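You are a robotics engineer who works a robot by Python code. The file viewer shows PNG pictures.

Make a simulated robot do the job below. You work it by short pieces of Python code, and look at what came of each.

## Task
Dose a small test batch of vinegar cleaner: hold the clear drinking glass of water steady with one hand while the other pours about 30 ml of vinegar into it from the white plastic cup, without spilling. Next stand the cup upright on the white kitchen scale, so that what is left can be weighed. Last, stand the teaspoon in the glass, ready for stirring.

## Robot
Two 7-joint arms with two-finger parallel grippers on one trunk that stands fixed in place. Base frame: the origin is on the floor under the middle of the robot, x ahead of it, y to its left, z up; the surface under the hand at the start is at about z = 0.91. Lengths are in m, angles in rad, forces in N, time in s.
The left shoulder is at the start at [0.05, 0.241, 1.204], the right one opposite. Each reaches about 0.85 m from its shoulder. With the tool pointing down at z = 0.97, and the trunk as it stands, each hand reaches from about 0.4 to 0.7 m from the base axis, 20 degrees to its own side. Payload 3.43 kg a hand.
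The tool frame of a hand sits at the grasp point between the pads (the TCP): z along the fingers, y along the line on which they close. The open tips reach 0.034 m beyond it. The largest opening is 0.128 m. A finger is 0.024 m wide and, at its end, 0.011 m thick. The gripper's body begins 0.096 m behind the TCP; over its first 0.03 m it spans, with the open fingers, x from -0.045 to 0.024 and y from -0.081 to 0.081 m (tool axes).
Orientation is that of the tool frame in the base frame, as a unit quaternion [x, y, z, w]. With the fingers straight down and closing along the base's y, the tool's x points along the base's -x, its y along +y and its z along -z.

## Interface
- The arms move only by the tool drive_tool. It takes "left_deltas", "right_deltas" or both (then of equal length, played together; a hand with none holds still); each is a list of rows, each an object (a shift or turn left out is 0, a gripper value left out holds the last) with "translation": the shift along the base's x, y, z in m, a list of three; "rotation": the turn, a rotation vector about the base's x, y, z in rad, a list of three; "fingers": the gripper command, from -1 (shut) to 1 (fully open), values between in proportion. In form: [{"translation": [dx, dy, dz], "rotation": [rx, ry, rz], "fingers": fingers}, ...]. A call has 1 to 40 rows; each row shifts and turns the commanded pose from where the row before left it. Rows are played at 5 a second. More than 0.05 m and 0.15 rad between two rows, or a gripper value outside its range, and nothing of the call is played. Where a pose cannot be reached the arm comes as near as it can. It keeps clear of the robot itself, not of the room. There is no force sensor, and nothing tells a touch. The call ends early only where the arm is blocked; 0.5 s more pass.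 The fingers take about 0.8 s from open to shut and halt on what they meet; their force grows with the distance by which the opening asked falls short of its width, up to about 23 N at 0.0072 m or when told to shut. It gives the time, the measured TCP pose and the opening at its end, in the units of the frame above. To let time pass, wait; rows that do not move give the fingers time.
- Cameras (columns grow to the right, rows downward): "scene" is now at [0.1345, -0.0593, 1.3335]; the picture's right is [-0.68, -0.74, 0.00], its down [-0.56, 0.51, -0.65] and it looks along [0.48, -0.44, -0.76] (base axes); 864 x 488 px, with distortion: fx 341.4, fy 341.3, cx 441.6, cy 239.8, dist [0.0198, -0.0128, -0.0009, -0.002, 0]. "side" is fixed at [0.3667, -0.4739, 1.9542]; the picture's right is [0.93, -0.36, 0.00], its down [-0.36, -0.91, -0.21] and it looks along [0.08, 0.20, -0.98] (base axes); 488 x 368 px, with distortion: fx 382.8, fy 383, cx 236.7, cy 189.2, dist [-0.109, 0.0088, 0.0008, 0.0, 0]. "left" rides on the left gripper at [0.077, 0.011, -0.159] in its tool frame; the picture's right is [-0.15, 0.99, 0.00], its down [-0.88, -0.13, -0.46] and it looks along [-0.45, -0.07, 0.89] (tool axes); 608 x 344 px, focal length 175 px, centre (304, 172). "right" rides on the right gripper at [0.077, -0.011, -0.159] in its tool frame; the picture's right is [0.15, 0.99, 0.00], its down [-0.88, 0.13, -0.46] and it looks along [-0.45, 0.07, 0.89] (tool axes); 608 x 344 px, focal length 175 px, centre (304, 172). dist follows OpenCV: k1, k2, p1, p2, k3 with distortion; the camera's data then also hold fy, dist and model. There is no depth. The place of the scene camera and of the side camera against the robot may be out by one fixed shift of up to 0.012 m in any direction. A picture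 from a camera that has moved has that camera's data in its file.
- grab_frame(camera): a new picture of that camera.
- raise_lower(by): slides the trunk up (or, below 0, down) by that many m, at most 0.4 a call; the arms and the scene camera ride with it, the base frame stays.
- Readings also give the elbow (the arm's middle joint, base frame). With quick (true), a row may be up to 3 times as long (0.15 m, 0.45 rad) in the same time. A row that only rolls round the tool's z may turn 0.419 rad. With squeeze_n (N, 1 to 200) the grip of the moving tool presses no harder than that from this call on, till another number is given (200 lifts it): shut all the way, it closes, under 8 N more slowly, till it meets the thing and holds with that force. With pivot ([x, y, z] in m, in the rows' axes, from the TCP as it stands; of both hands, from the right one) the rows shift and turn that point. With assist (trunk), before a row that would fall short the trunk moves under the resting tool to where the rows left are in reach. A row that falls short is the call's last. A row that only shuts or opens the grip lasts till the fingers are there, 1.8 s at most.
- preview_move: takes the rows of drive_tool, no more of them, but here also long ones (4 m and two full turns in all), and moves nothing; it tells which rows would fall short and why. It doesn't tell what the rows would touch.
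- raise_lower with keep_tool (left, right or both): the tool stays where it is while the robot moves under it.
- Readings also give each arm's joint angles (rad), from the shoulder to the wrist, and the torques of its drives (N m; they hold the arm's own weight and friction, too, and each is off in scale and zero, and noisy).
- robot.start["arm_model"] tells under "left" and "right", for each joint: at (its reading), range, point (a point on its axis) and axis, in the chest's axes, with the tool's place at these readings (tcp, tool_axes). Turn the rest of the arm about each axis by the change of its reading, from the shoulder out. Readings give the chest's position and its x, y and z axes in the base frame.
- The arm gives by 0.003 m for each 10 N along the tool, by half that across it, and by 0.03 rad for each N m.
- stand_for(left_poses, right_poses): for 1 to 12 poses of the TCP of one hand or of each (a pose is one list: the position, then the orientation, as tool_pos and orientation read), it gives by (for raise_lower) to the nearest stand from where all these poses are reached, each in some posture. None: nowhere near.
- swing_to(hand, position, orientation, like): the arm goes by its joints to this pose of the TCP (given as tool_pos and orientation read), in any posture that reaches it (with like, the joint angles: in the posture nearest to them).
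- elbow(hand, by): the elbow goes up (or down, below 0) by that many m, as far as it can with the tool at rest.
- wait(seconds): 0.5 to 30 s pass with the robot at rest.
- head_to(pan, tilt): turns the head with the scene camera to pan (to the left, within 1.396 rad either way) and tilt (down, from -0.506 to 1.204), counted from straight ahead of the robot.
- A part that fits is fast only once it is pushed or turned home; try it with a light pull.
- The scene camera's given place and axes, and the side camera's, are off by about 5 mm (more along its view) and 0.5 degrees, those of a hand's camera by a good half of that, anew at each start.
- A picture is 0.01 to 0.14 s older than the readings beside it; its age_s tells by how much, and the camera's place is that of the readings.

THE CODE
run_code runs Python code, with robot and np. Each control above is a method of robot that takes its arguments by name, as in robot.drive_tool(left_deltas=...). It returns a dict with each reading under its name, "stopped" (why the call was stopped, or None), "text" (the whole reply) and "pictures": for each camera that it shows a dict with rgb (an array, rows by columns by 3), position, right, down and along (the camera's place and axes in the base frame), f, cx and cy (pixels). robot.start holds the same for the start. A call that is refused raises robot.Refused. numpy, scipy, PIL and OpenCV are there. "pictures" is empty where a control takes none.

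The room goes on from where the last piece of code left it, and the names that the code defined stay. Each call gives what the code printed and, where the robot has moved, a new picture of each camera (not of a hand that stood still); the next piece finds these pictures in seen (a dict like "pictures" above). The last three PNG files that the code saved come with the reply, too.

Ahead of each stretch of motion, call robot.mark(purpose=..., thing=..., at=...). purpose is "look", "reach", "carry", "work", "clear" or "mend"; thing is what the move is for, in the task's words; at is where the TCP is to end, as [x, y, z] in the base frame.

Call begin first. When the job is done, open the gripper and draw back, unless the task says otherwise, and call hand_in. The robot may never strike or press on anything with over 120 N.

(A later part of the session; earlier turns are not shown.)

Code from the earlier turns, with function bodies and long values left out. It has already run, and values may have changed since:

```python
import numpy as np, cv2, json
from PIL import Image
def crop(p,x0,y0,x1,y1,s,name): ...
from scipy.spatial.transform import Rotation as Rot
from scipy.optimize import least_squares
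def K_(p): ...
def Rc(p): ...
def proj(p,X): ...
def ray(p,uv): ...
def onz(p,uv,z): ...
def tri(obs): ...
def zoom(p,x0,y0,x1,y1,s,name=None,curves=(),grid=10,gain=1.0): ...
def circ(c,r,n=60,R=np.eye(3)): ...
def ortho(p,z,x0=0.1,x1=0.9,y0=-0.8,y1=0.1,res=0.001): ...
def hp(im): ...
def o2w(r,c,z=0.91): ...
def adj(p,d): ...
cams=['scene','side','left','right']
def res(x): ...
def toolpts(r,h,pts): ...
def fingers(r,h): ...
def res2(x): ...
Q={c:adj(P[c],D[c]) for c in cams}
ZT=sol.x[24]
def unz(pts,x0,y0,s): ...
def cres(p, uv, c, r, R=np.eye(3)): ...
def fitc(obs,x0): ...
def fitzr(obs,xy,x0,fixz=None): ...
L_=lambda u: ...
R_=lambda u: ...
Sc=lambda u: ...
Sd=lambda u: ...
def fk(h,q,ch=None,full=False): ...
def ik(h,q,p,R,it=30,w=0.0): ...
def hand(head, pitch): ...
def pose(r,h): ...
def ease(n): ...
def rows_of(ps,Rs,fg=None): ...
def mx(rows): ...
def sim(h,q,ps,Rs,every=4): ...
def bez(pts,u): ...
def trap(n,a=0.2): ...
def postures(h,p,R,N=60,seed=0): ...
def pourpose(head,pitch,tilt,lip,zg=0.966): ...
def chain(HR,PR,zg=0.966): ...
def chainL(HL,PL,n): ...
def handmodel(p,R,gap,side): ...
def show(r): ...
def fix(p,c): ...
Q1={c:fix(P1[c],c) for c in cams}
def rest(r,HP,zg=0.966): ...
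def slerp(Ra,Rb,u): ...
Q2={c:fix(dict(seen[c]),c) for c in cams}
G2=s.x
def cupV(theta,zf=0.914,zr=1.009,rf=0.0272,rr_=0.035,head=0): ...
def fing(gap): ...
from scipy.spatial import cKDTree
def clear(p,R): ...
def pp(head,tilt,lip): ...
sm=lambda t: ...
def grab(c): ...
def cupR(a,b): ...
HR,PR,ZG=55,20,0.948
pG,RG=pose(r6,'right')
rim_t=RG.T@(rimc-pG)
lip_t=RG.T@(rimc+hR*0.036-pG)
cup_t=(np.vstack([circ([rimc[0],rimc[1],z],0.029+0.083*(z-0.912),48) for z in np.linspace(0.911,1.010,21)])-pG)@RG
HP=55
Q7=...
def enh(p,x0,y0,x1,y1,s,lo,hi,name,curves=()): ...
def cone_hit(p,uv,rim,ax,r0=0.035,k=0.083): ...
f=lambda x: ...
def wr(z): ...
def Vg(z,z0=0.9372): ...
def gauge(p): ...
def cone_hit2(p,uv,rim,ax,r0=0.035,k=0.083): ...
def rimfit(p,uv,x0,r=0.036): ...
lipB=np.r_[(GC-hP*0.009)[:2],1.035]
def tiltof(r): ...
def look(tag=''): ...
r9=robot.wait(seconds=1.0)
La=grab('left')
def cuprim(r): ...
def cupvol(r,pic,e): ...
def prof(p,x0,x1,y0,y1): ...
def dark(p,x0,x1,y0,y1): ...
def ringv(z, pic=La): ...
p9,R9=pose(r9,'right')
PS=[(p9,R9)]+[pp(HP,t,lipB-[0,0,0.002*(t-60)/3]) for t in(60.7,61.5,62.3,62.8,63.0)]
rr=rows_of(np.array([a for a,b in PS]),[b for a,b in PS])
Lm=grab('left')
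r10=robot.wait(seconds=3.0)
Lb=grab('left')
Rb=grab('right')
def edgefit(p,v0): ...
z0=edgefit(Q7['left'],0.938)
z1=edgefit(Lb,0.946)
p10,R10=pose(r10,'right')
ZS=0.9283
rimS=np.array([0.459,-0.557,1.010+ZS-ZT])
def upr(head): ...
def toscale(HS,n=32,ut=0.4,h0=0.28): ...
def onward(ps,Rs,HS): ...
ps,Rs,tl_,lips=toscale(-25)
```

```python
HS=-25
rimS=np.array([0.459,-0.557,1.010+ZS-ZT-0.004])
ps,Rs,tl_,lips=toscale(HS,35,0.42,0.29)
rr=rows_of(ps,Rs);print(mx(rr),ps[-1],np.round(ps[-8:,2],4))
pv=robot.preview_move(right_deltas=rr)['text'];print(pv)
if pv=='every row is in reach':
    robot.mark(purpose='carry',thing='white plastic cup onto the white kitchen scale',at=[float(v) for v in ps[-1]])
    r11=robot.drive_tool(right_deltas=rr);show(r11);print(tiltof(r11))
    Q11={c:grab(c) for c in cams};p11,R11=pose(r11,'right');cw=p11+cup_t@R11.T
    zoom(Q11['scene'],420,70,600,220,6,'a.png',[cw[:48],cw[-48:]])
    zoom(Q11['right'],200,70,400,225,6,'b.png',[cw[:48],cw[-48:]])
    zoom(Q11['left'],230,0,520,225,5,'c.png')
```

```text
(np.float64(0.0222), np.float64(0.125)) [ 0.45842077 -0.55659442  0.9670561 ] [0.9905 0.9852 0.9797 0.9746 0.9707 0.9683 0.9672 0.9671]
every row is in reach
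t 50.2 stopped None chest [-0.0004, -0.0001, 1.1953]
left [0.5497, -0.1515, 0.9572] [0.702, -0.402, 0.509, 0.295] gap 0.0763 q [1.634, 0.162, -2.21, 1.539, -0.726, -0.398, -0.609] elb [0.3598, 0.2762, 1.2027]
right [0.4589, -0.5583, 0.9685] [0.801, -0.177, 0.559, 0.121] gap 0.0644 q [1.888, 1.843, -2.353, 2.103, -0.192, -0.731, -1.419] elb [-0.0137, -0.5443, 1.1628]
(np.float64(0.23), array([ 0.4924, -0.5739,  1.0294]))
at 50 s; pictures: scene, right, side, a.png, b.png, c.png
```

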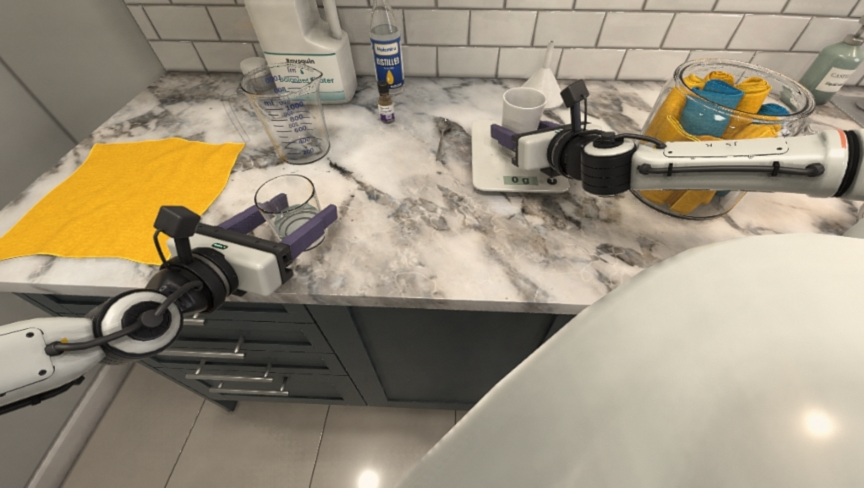

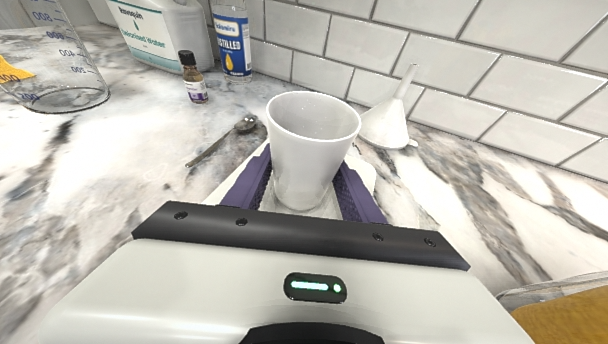

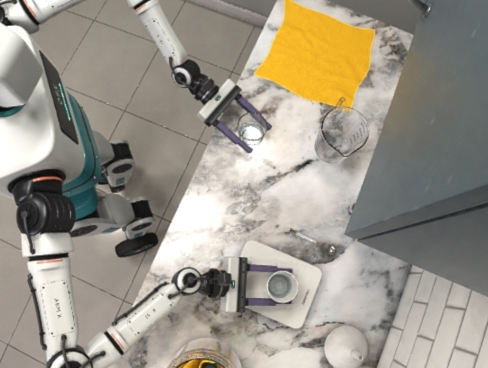

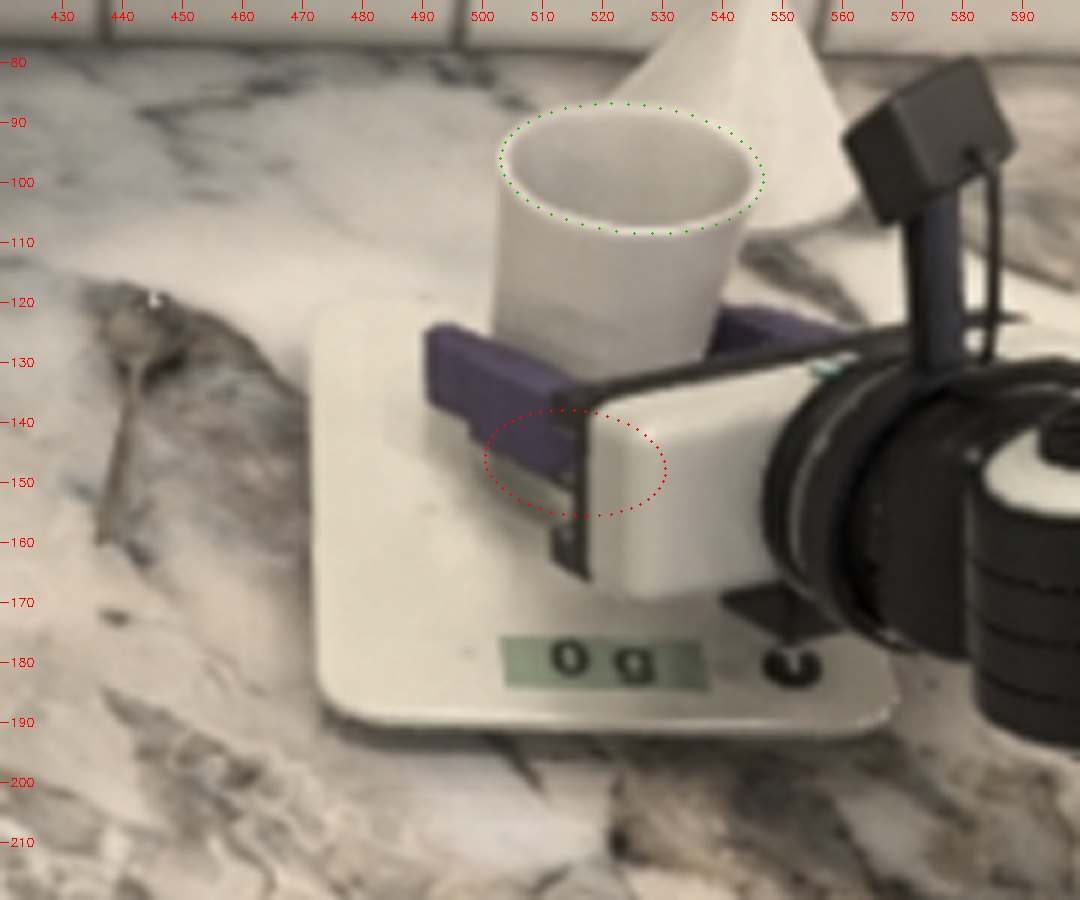

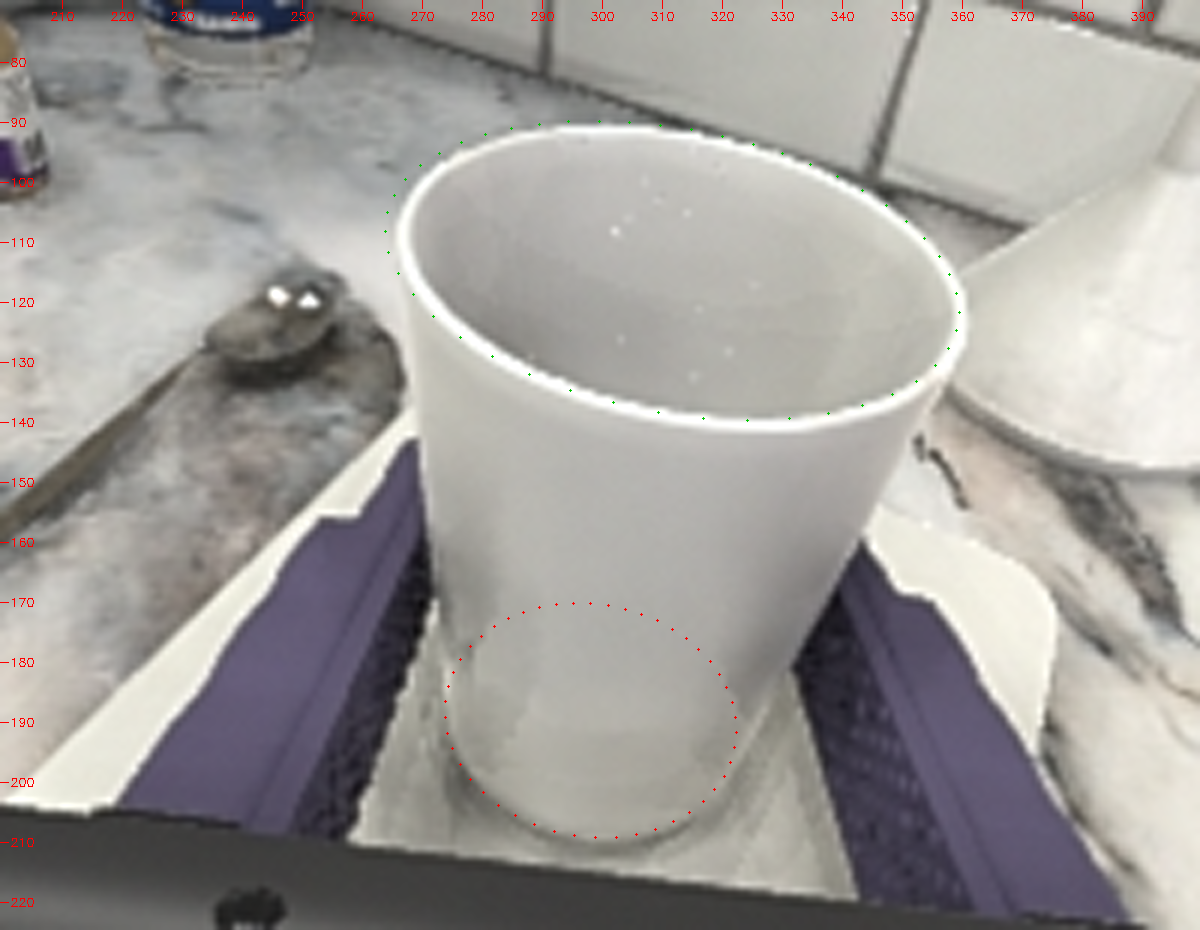

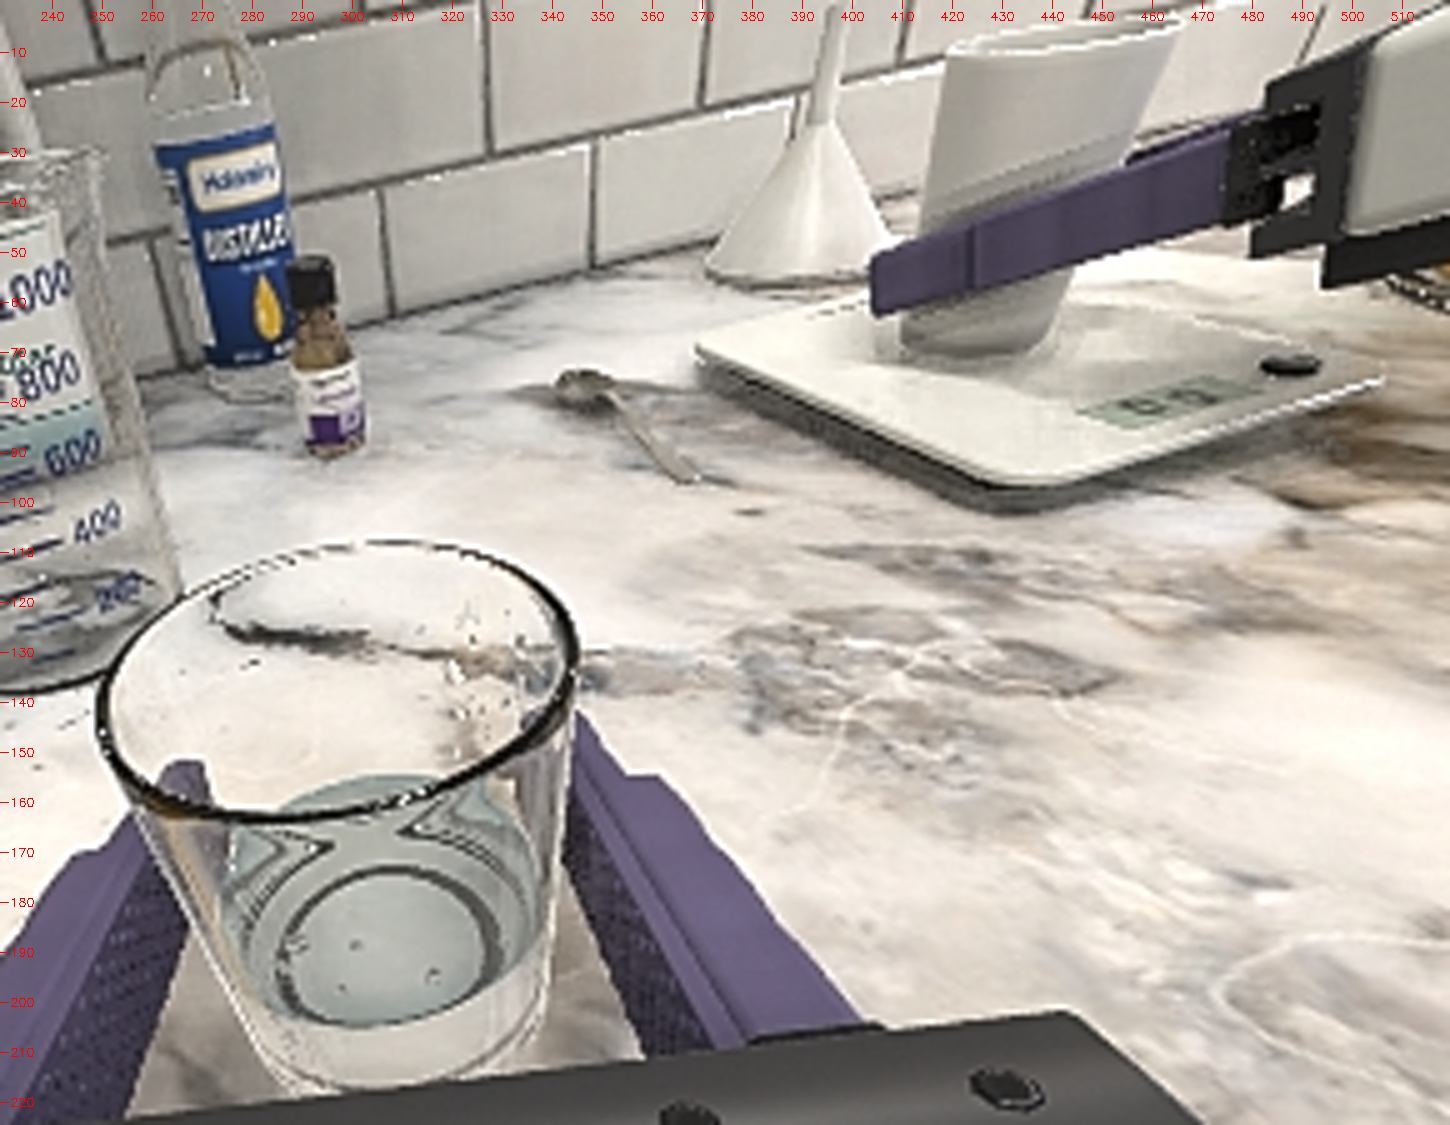

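```python
robot.mark(purpose='carry',thing='white plastic cup onto the white kitchen scale',at=[0.459,-0.558,0.9663])
r12=robot.drive_tool(right_deltas=[{'translation':[0,0,-0.0012]},{'translation':[0,0,-0.001]}]);show(r12)
Q12={c:grab(c) for c in cams}
zoom(Q12['scene'],460,70,600,200,5,'a.png')
zoom(Q11['right'],175,105,270,180,14,'b.png',gain=1.15)
a=zoom(Q2['right'],410,205,540,250,10,gain=1.2);b=zoom(Q1['right'],380,185,510,230,10,gain=1.2)
c=zoom(Q11['left'],325,65,390,105,20,gain=1.0)
Image.fromarray(np.vstack([a,b,c])).save('c.png')
```

```text
t 50.9 stopped None chest [0.0006, -0.0003, 1.1947]
left [0.5497, -0.1515, 0.9572] [0.702, -0.402, 0.509, 0.295] gap 0.0763 q [1.641, 0.162, -2.21, 1.543, -0.721, -0.398, -0.611] elb [0.3598, 0.2762, 1.2027]
right [0.4585, -0.5574, 0.966] [0.801, -0.175, 0.56, 0.12] gap 0.0644 q [1.815, 1.824, -2.299, 2.101, -0.213, -0.737, -1.374] elb [-0.0088, -0.5446, 1.1654]
at 51 s; pictures: scene, side, a.png, b.png, c.png
```

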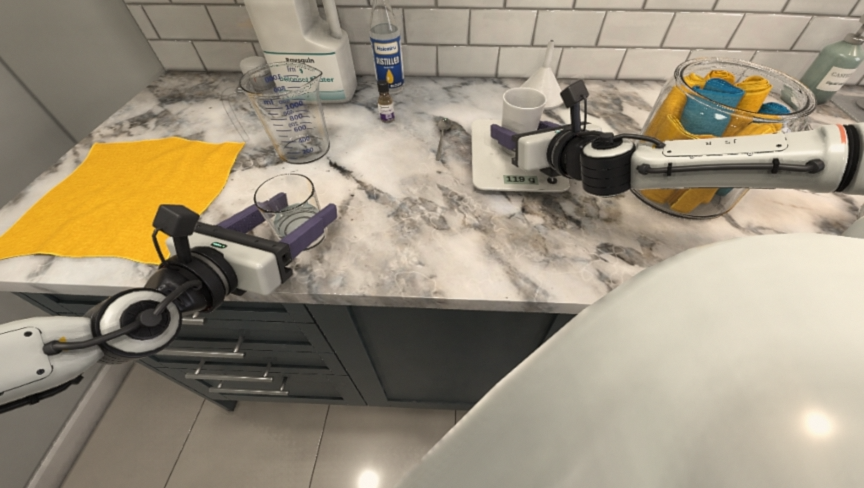

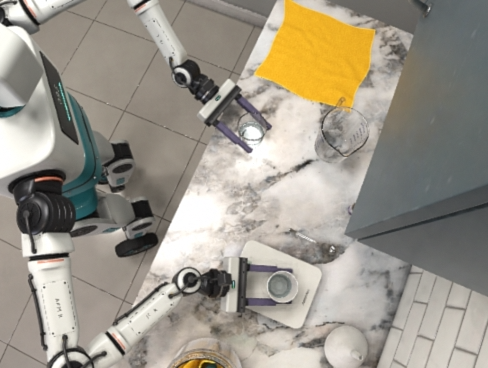

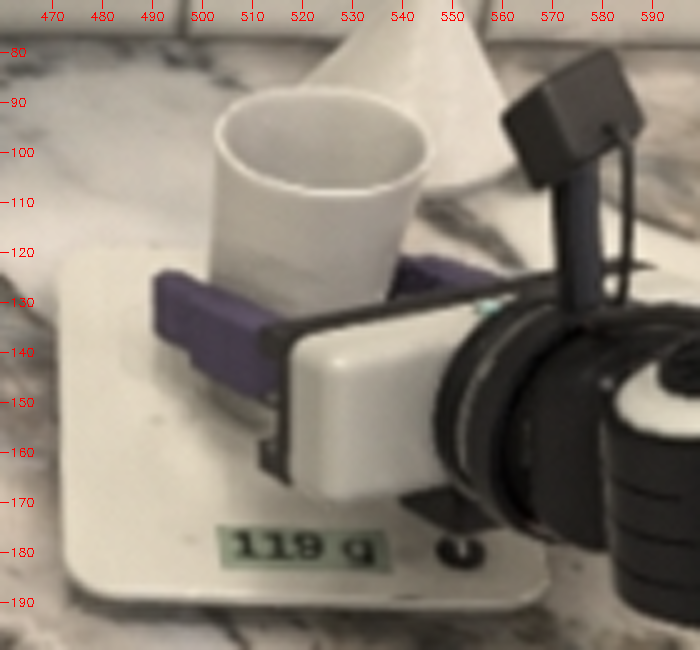

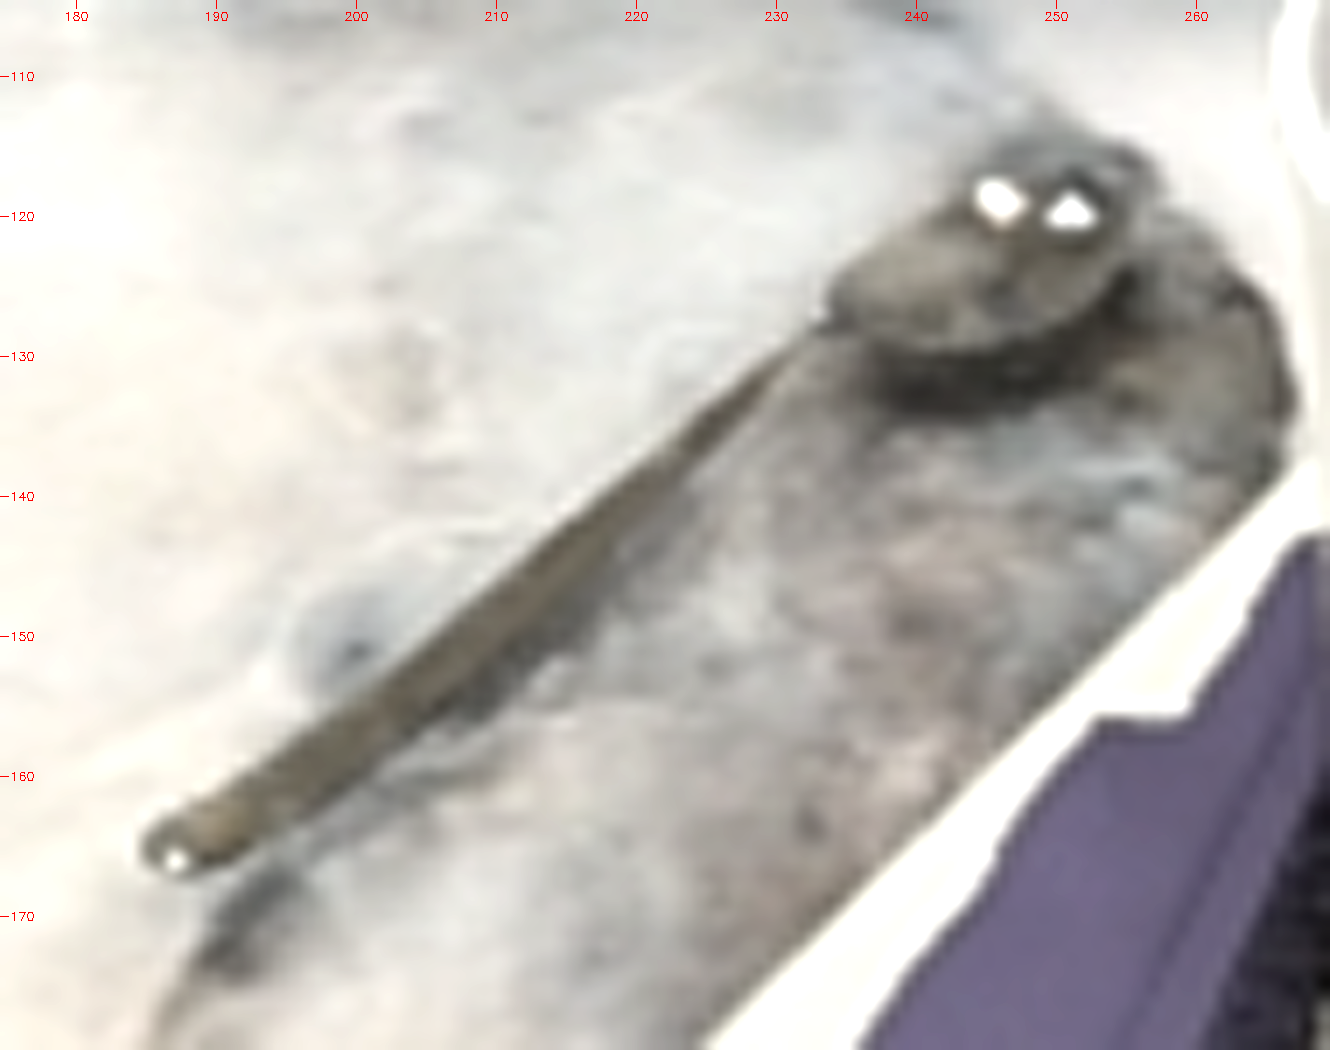

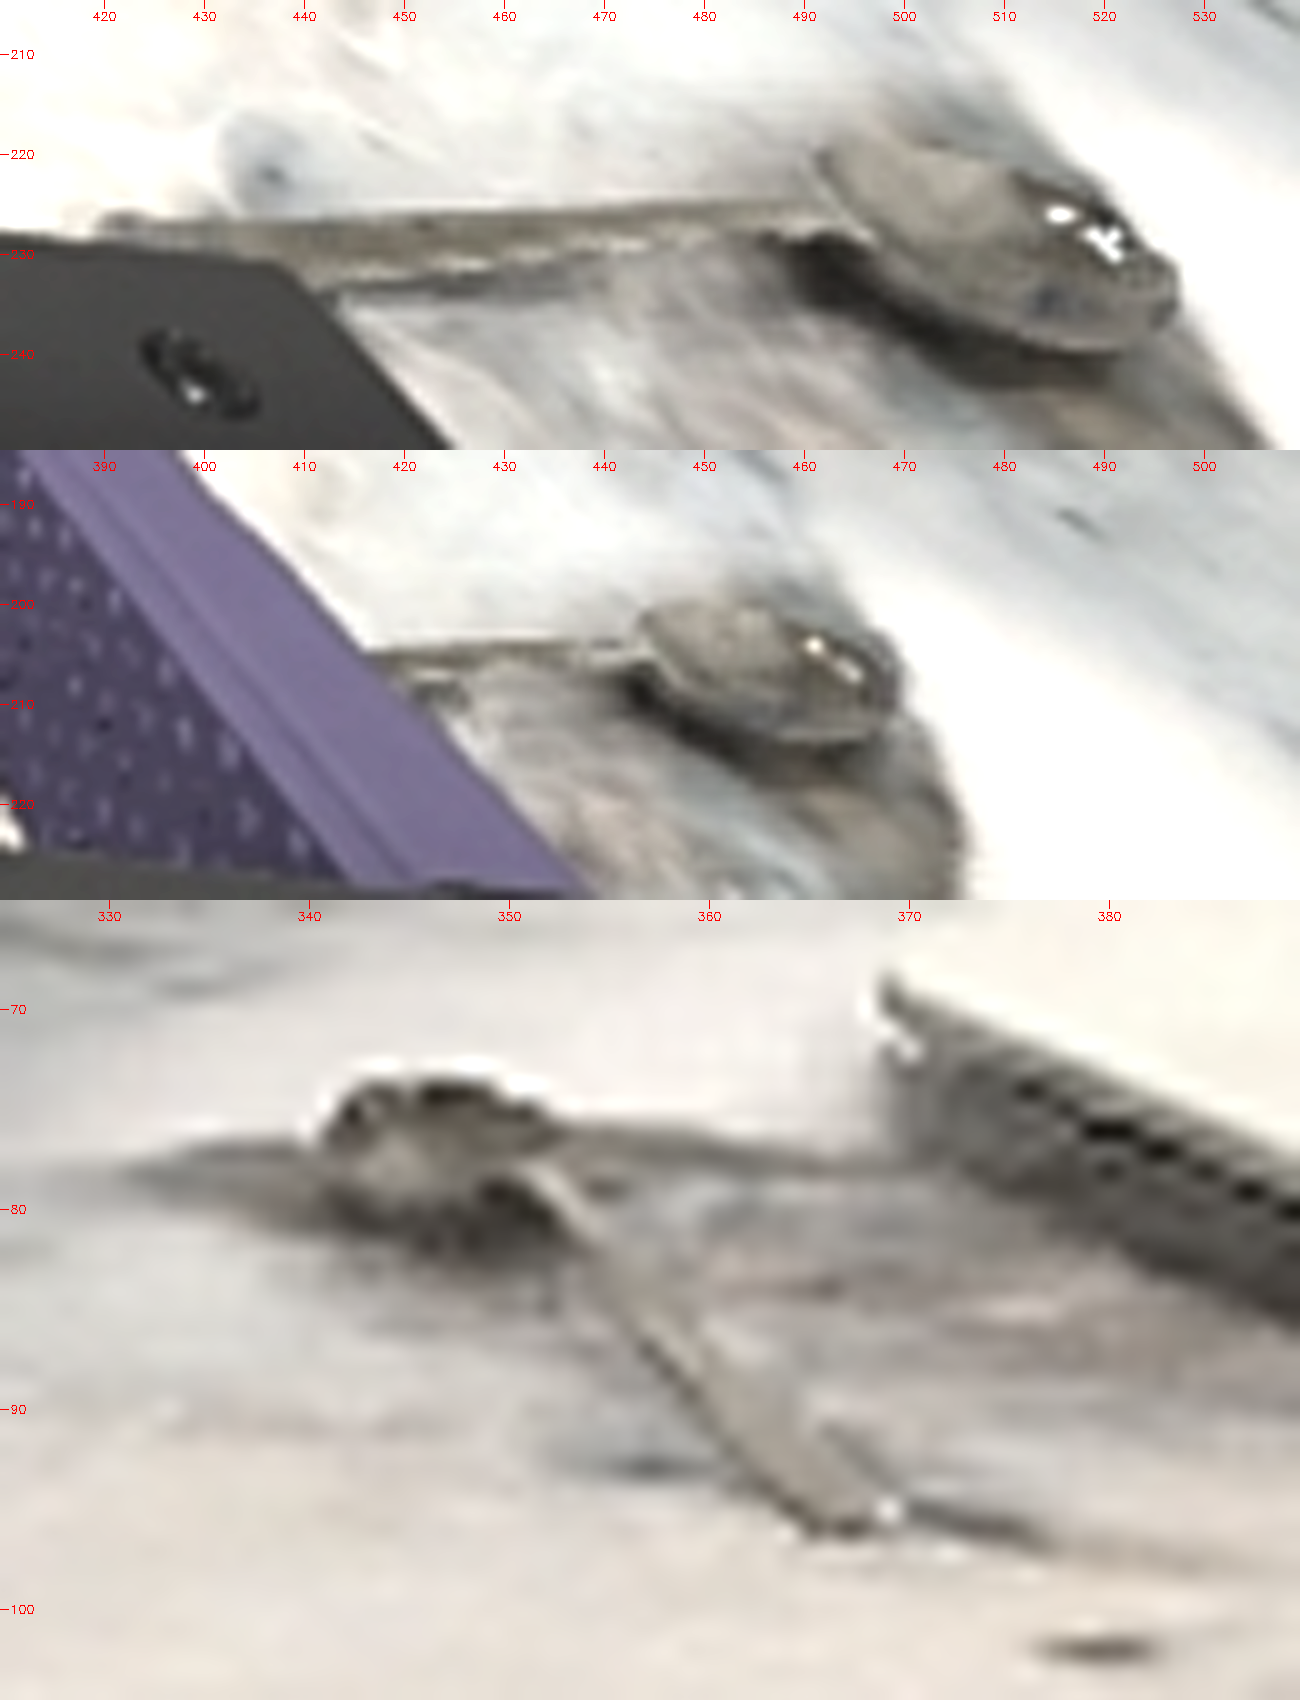

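```python
neck=tri([(Q11['right'],(234,127.5)),(Q2['right'],(493.5,226)),(Q1['right'],(444,204.7)),(Q11['left'],(350.7,77.8)),(Q['scene'],(442,133))]);print('neck',neck)
end=tri([(Q11['right'],(185.8,165.8)),(Q11['left'],(366.8,95.8)),(Q['scene'],(437.5,163.5)),(Q['side'],(289.3,229.3))]);print('end',end)
tip=tri([(Q11['right'],(255,117.5)),(Q2['right'],(526.5,231)),(Q1['right'],(469,206)),(Q['side'],(335.5,250.5)),(Q11['left'],(344,74))]);print('tip',tip)
mark_=tri([(Q11['right'],(200.3,151.2)),(Q2['right'],(436.7,222.2)),(Q11['left'],(357,92.8))]);print('mark on counter',mark_)
d=neck[0]-end[0];print(np.degrees(np.arctan2(d[1],d[0])),np.linalg.norm(d),np.linalg.norm(tip[0]-end[0]))
W=onz(Q['scene'],[(200,77),(440,81),(620,84)],ZT);print('wall',W,W[:,0]-W[:,1])
nw=np.array([0.7071,-0.7071,0]);dw=(W@nw).mean()
for uv in[(346,235),(420,266),(487,293),(412,34)]:
    v=ray(Q['side'],uv)[0];c=Q['side']['position'];t=(dw-c@nw)/(v@nw);print(uv,'wall hit',np.round(c+v*t,3),[np.round(onz(Q['side'],uv,z)[0][:2],3) for z in(1.35,1.4,1.5)])
zoom(Q['side'],330,0,488,368,3,'a.png')
```

```text
neck (array([ 0.60744713, -0.50437381,  0.92295074]), [array([0.4, 0.1]), array([-2. , -0.6]), array([-0.8, -0.7]), array([-0.2,  0.3]), array([ 1.3, -0.7])])
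end (array([ 0.54870419, -0.43443054,  0.91175315]), [array([ 0.1, -0.6]), array([0.5, 0.4]), array([-0.1, -0.1]), array([ 0.1, -0.1])])
tip (array([ 0.63671582, -0.54062962,  0.92132865]), [array([-1.3, -0.4]), array([-3.8, -3. ]), array([-1.3,  0.2]), array([-0.3,  2.8]), array([-0.3, -0.4])])
mark on counter (array([ 0.57550923, -0.45199294,  0.91071357]), [array([ 0.3, -0.4]), array([-0.9,  0.2]), array([ 0. , -0.2])])
-49.97425845298264 0.0920227106842591 0.13826054579152813
wall [[ 1.23996254 -0.21627529  0.9102439 ]
 [ 0.80085389 -0.67038734  0.9102439 ]
 [ 0.47391461 -0.99981105  0.9102439 ]] [1.45623783 1.47124123 1.47372566]
(346, 235) wall hit [ 0.941 -0.526  0.076] [array([ 0.554, -0.497]), array([ 0.539, -0.496]), array([ 0.509, -0.494])]
(420, 266) wall hit [ 0.815 -0.652  0.978] [array([ 0.646, -0.588]), array([ 0.623, -0.579]), array([ 0.577, -0.562])]
(487, 293) wall hit [ 0.774 -0.693  1.282] [array([ 0.733, -0.672]), array([ 0.703, -0.656]), array([ 0.643, -0.625])]
(412, 34) wall hit [ 1.884  0.417 -0.031] [array([ 0.831, -0.21 ]), array([ 0.793, -0.233]), array([ 0.716, -0.278])]
at 51 s; pictures: a.png
```

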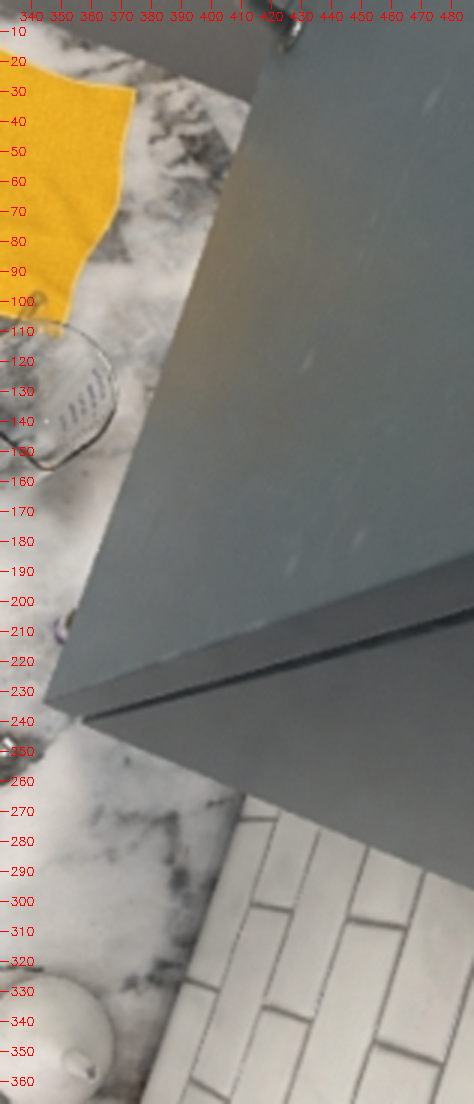

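```python
p12,R12=pose(r12,'right')
SH=-50;sh=hand(SH,0)[:,2];SE=end[0].copy()
gS=SE+sh*0.018;RS=hand(SH,88)
tipH=np.r_[gS[:2],ZT+0.035];hov=tipH-RS[:,2]*0.034
hh=hand(HS,0)[:,2]
n=24;u=trap(n,0.22)
ps=bez([p12,p12-hh*0.035+[0,0,0.07],p12-hh*0.03+[0.0,0.0,0.16],[0.50,-0.47,1.10],hov+[-0.01,0.01,0.06],hov],u)
Rs=[hand(HS+(SH-HS)*sm(np.clip((t-0.2)/0.7,0,1)),20+68*sm(np.clip((t-0.05)/0.92,0,1))) for t in u];Rs[0]=R12
gap=np.interp(u,[0,0.55,0.85,1],[0.105,0.105,0.034,0.034])
cupW=cKDTree(p12+cup_t@R12.T)
for i in range(0,n+1,2):
    hw=np.vstack([ps[i]+fing(gap[i])@Rs[i].T,handmodel(ps[i],Rs[i],gap[i],-1)]);top=hw[hw[:,0]-hw[:,1]>0.98]
    print(i,np.round(ps[i],3),round(gap[i],3),'cup',round(cupW.query(hw)[0].min(),3),'low',round(hw[:,2].min(),3),'top under cabinet',round(top[:,2].max(),3) if len(top) else None)
fg=gap/0.064-1
rr=[{'fingers':float(fg[0])}]+rows_of(ps,Rs,fg);print(mx(rr[1:]))
pv=robot.preview_move(right_deltas=rr)['text'];print(pv)
```

```text
0 [ 0.458 -0.557  0.966] 0.105 cup 0.019 low 0.942 top under cabinet 0.999
2 [ 0.457 -0.556  0.97 ] 0.105 cup 0.019 low 0.947 top under cabinet 1.003
4 [ 0.449 -0.552  0.993] 0.105 cup 0.017 low 0.969 top under cabinet 1.023
6 [ 0.443 -0.545  1.029] 0.105 cup 0.011 low 1.003 top under cabinet 1.056
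8 [ 0.446 -0.535  1.058] 0.105 cup 0.002 low 1.029 top under cabinet 1.087
10 [ 0.458 -0.52   1.075] 0.105 cup 0.017 low 1.043 top under cabinet 1.107
12 [ 0.475 -0.502  1.081] 0.105 cup 0.031 low 1.046 top under cabinet 1.115
14 [ 0.497 -0.482  1.074] 0.091 cup 0.011 low 1.037 top under cabinet 1.288
16 [ 0.519 -0.464  1.056] 0.066 cup 0.026 low 1.02 top under cabinet 1.266
18 [ 0.539 -0.451  1.031] 0.041 cup 0.053 low 0.996 top under cabinet 1.315
20 [ 0.554 -0.446  1.002] 0.034 cup 0.069 low 0.967 top under cabinet 1.284
22 [ 0.559 -0.447  0.983] 0.034 cup 0.059 low 0.948 top under cabinet 1.264
24 [ 0.56  -0.447  0.979] 0.034 cup 0.055 low 0.945 top under cabinet 1.261
(np.float64(0.0183), np.float64(0.114))
every row is in reach
at 51 s; pictures: scene, side
```

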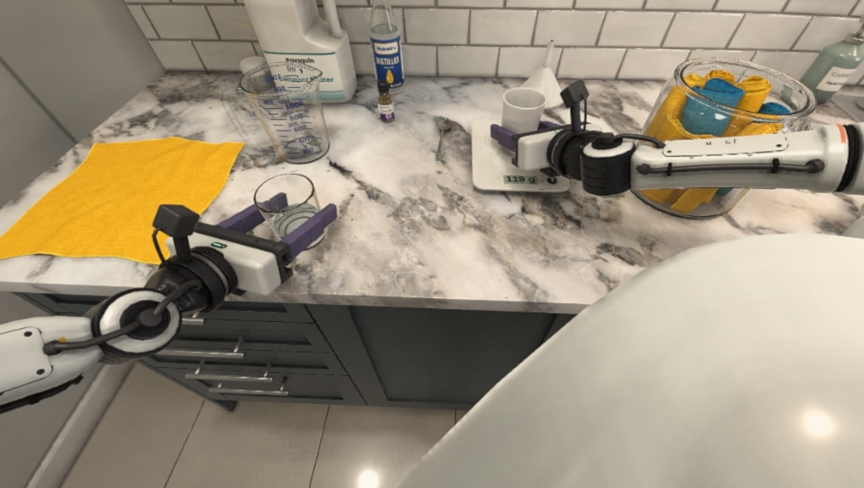

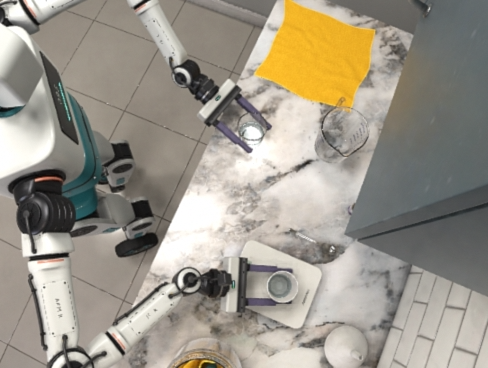

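```python
n=25;u=trap(n,0.22)
ps=bez([p12,p12-hh*0.06+[0,0,0.04],p12-hh*0.10+[0.0,0.0,0.13],p12-hh*0.07+[0.02,0.04,0.13],[0.50,-0.44,1.07],hov+[-0.012,0.012,0.05],hov],u)
Rs=[hand(HS+(SH-HS)*sm(np.clip((t-0.25)/0.65,0,1)),20+68*sm(np.clip((t-0.02)/0.96,0,1))) for t in u];Rs[0]=R12
gap=np.interp(u,[0,0.5,0.85,1],[0.112,0.112,0.034,0.034])
cl=[]
for i in range(n+1):
    g_=gap[max(0,i-2)]
    hw=np.vstack([ps[i]+fing(g_)@Rs[i].T,ps[i]+fing(gap[i])@Rs[i].T,handmodel(ps[i],Rs[i],g_,-1)]);top=hw[hw[:,0]-hw[:,1]>1.0]
    cl.append(cupW.query(hw)[0].min())
    if i%2==0:print(i,np.round(ps[i],3),round(gap[i],3),'cup',round(cl[-1],3),'low',round(hw[:,2].min(),3),'top',round(top[:,2].max(),3) if len(top) else None)
fg=gap/0.064-1
rr=[{'fingers':float(fg[0])}]+rows_of(ps,Rs,fg);print(mx(rr[1:]),min(cl))
pv=robot.preview_move(right_deltas=rr)['text'];print(pv)
if pv=='every row is in reach' and min(cl)>0.016:
    robot.mark(purpose='clear',thing='white plastic cup',at=[float(v) for v in p12])
    robot.drive_tool(right_deltas=rr[:1])
    robot.mark(purpose='reach',thing='teaspoon',at=[float(v) for v in hov])
    r13=robot.drive_tool(right_deltas=rr[1:]);show(r13);print(hov)
    Q13={c:grab(c) for c in cams}
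    sp=np.vstack([np.linspace(SE,neck[0],10),np.linspace(neck[0],tip[0],5)])
    zoom(Q13['right'],250,70,370,210,8,'a.png',[sp,fingers(r13,'right')])
    zoom(Q13['left'],325,35,405,110,14,'b.png',[sp,fingers(r13,'right')])
    zoom(Q13['scene'],400,70,590,200,6,'c.png',[sp,fingers(r13,'right')])
```

```text
0 [ 0.458 -0.557  0.966] 0.112 cup 0.023 low 0.942 top 0.994
2 [ 0.455 -0.556  0.969] 0.112 cup 0.023 low 0.945 top 0.996
4 [ 0.438 -0.547  0.985] 0.112 cup 0.021 low 0.961 top 1.005
6 [ 0.416 -0.534  1.016] 0.112 cup 0.018 low 0.99 top 1.024
8 [ 0.408 -0.519  1.044] 0.112 cup 0.017 low 1.016 top 1.04
10 [ 0.414 -0.504  1.063] 0.112 cup 0.018 low 1.031 top None
12 [ 0.432 -0.487  1.071] 0.112 cup 0.016 low 1.036 top None
14 [ 0.459 -0.47   1.068] 0.095 cup 0.011 low 1.032 top None
16 [ 0.491 -0.456  1.056] 0.072 cup 0.007 low 1.02 top 1.229
18 [ 0.521 -0.446  1.037] 0.049 cup 0.036 low 1.001 top 1.24
20 [ 0.544 -0.443  1.012] 0.034 cup 0.058 low 0.977 top 1.295
22 [ 0.557 -0.445  0.989] 0.034 cup 0.064 low 0.955 top 1.271
24 [ 0.559 -0.447  0.98 ] 0.034 cup 0.056 low 0.945 top 1.261
(np.float64(0.02), np.float64(0.107)) 0.006305945372817417
every row is in reach
at 51 s; pictures: scene, side
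```

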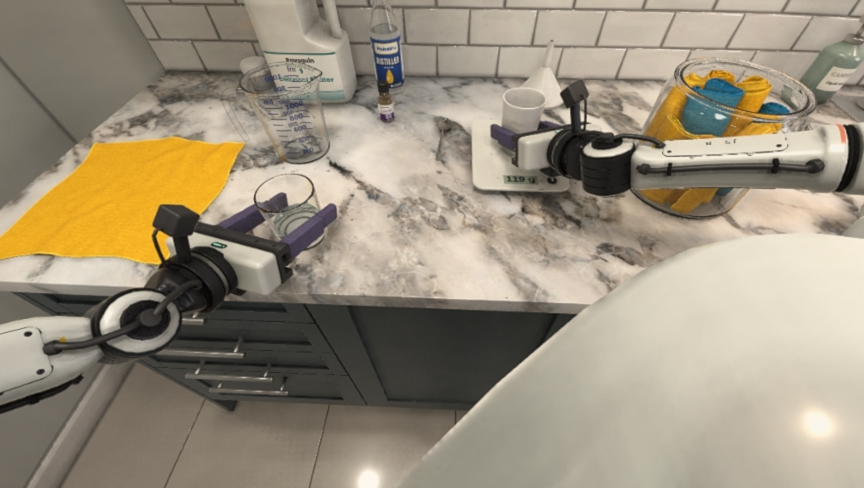

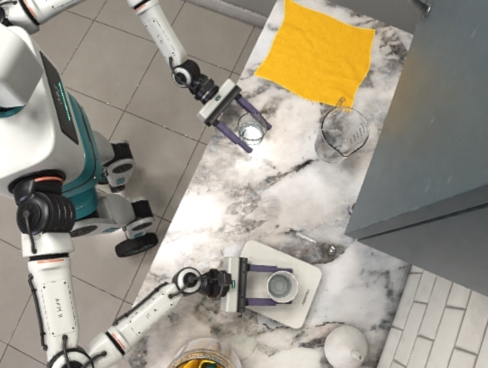

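```python
ps=bez([p12,p12-hh*0.06+[0,0,0.04],p12-hh*0.10+[0.0,0.0,0.15],p12-hh*0.07+[0.02,0.04,0.17],[0.505,-0.42,1.10],hov+[-0.014,0.016,0.055],hov],u)
gap=np.interp(u,[0,0.42,0.72,1],[0.112,0.112,0.034,0.034])
cl=[]
for i in range(n+1):
    g_=gap[max(0,i-2)]
    hw=np.vstack([ps[i]+fing(g_)@Rs[i].T,ps[i]+fing(gap[i])@Rs[i].T,handmodel(ps[i],Rs[i],g_,-1)]);top=hw[hw[:,0]-hw[:,1]>1.0]
    cl.append(cupW.query(hw)[0].min())
    if i%2==0:print(i,np.round(ps[i],3),round(gap[i],3),'cup',round(cl[-1],3),'low',round(hw[:,2].min(),3),'top',round(top[:,2].max(),3) if len(top) else None)
fg=gap/0.064-1
rr=[{'fingers':float(fg[0])}]+rows_of(ps,Rs,fg);print(mx(rr[1:]),min(cl))
pv=robot.preview_move(right_deltas=rr)['text'];print(pv)
if pv=='every row is in reach' and min(cl)>0.016:
    robot.mark(purpose='clear',thing='white plastic cup',at=[float(v) for v in p12])
    robot.drive_tool(right_deltas=rr[:1])
    robot.mark(purpose='reach',thing='teaspoon',at=[float(v) for v in hov])
    r13=robot.drive_tool(right_deltas=rr[1:]);show(r13);print(hov)
    Q13={c:grab(c) for c in cams}
    sp=np.vstack([np.linspace(SE,neck[0],10),np.linspace(neck[0],tip[0],5)])
    zoom(Q13['right'],250,70,370,210,8,'a.png',[sp,fingers(r13,'right')])
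    zoom(Q13['left'],325,35,405,110,14,'b.png',[sp,fingers(r13,'right')])
    zoom(Q13['scene'],400,70,590,200,6,'c.png',[sp,fingers(r13,'right')])
```

```text
0 [ 0.458 -0.557  0.966] 0.112 cup 0.023 low 0.942 top 0.994
2 [ 0.455 -0.556  0.969] 0.112 cup 0.023 low 0.945 top 0.996
4 [ 0.438 -0.547  0.987] 0.112 cup 0.021 low 0.963 top 1.007
6 [ 0.416 -0.534  1.023] 0.112 cup 0.017 low 0.997 top 1.03
8 [ 0.408 -0.519  1.058] 0.112 cup 0.021 low 1.029 top 1.053
10 [ 0.414 -0.501  1.084] 0.112 cup 0.031 low 1.052 top None
12 [ 0.433 -0.482  1.095] 0.098 cup 0.036 low 1.061 top None
14 [ 0.461 -0.464  1.093] 0.071 cup 0.034 low 1.057 top None
16 [ 0.492 -0.448  1.077] 0.044 cup 0.033 low 1.041 top 1.25
18 [ 0.521 -0.44   1.051] 0.034 cup 0.058 low 1.015 top 1.255
20 [ 0.544 -0.439  1.018] 0.034 cup 0.068 low 0.983 top 1.301
22 [ 0.556 -0.444  0.99 ] 0.034 cup 0.065 low 0.956 top 1.272
24 [ 0.559 -0.447  0.98 ] 0.034 cup 0.056 low 0.945 top 1.261
(np.float64(0.0226), np.float64(0.107)) 0.01726135202115045
every row is in reach
t 57.1 stopped None chest [-0.0001, 0.0001, 1.2052]
left [0.5496, -0.1515, 0.9572] [0.702, -0.402, 0.509, 0.295] gap 0.0763 q [1.607, 0.161, -2.206, 1.524, -0.749, -0.4, -0.607] elb [0.3572, 0.2755, 1.2027]
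right [0.5597, -0.4462, 0.9786] [0.906, -0.423, 0.011, 0.011] gap 0.0336 q [1.447, 0.89, -1.306, 1.077, 1.391, -1.676, -2.103] elb [0.258, -0.4692, 1.1848]
[ 0.55951165 -0.44731037  0.97922319]
at 57 s; pictures: scene, right, side, a.png, b.png, c.png
```

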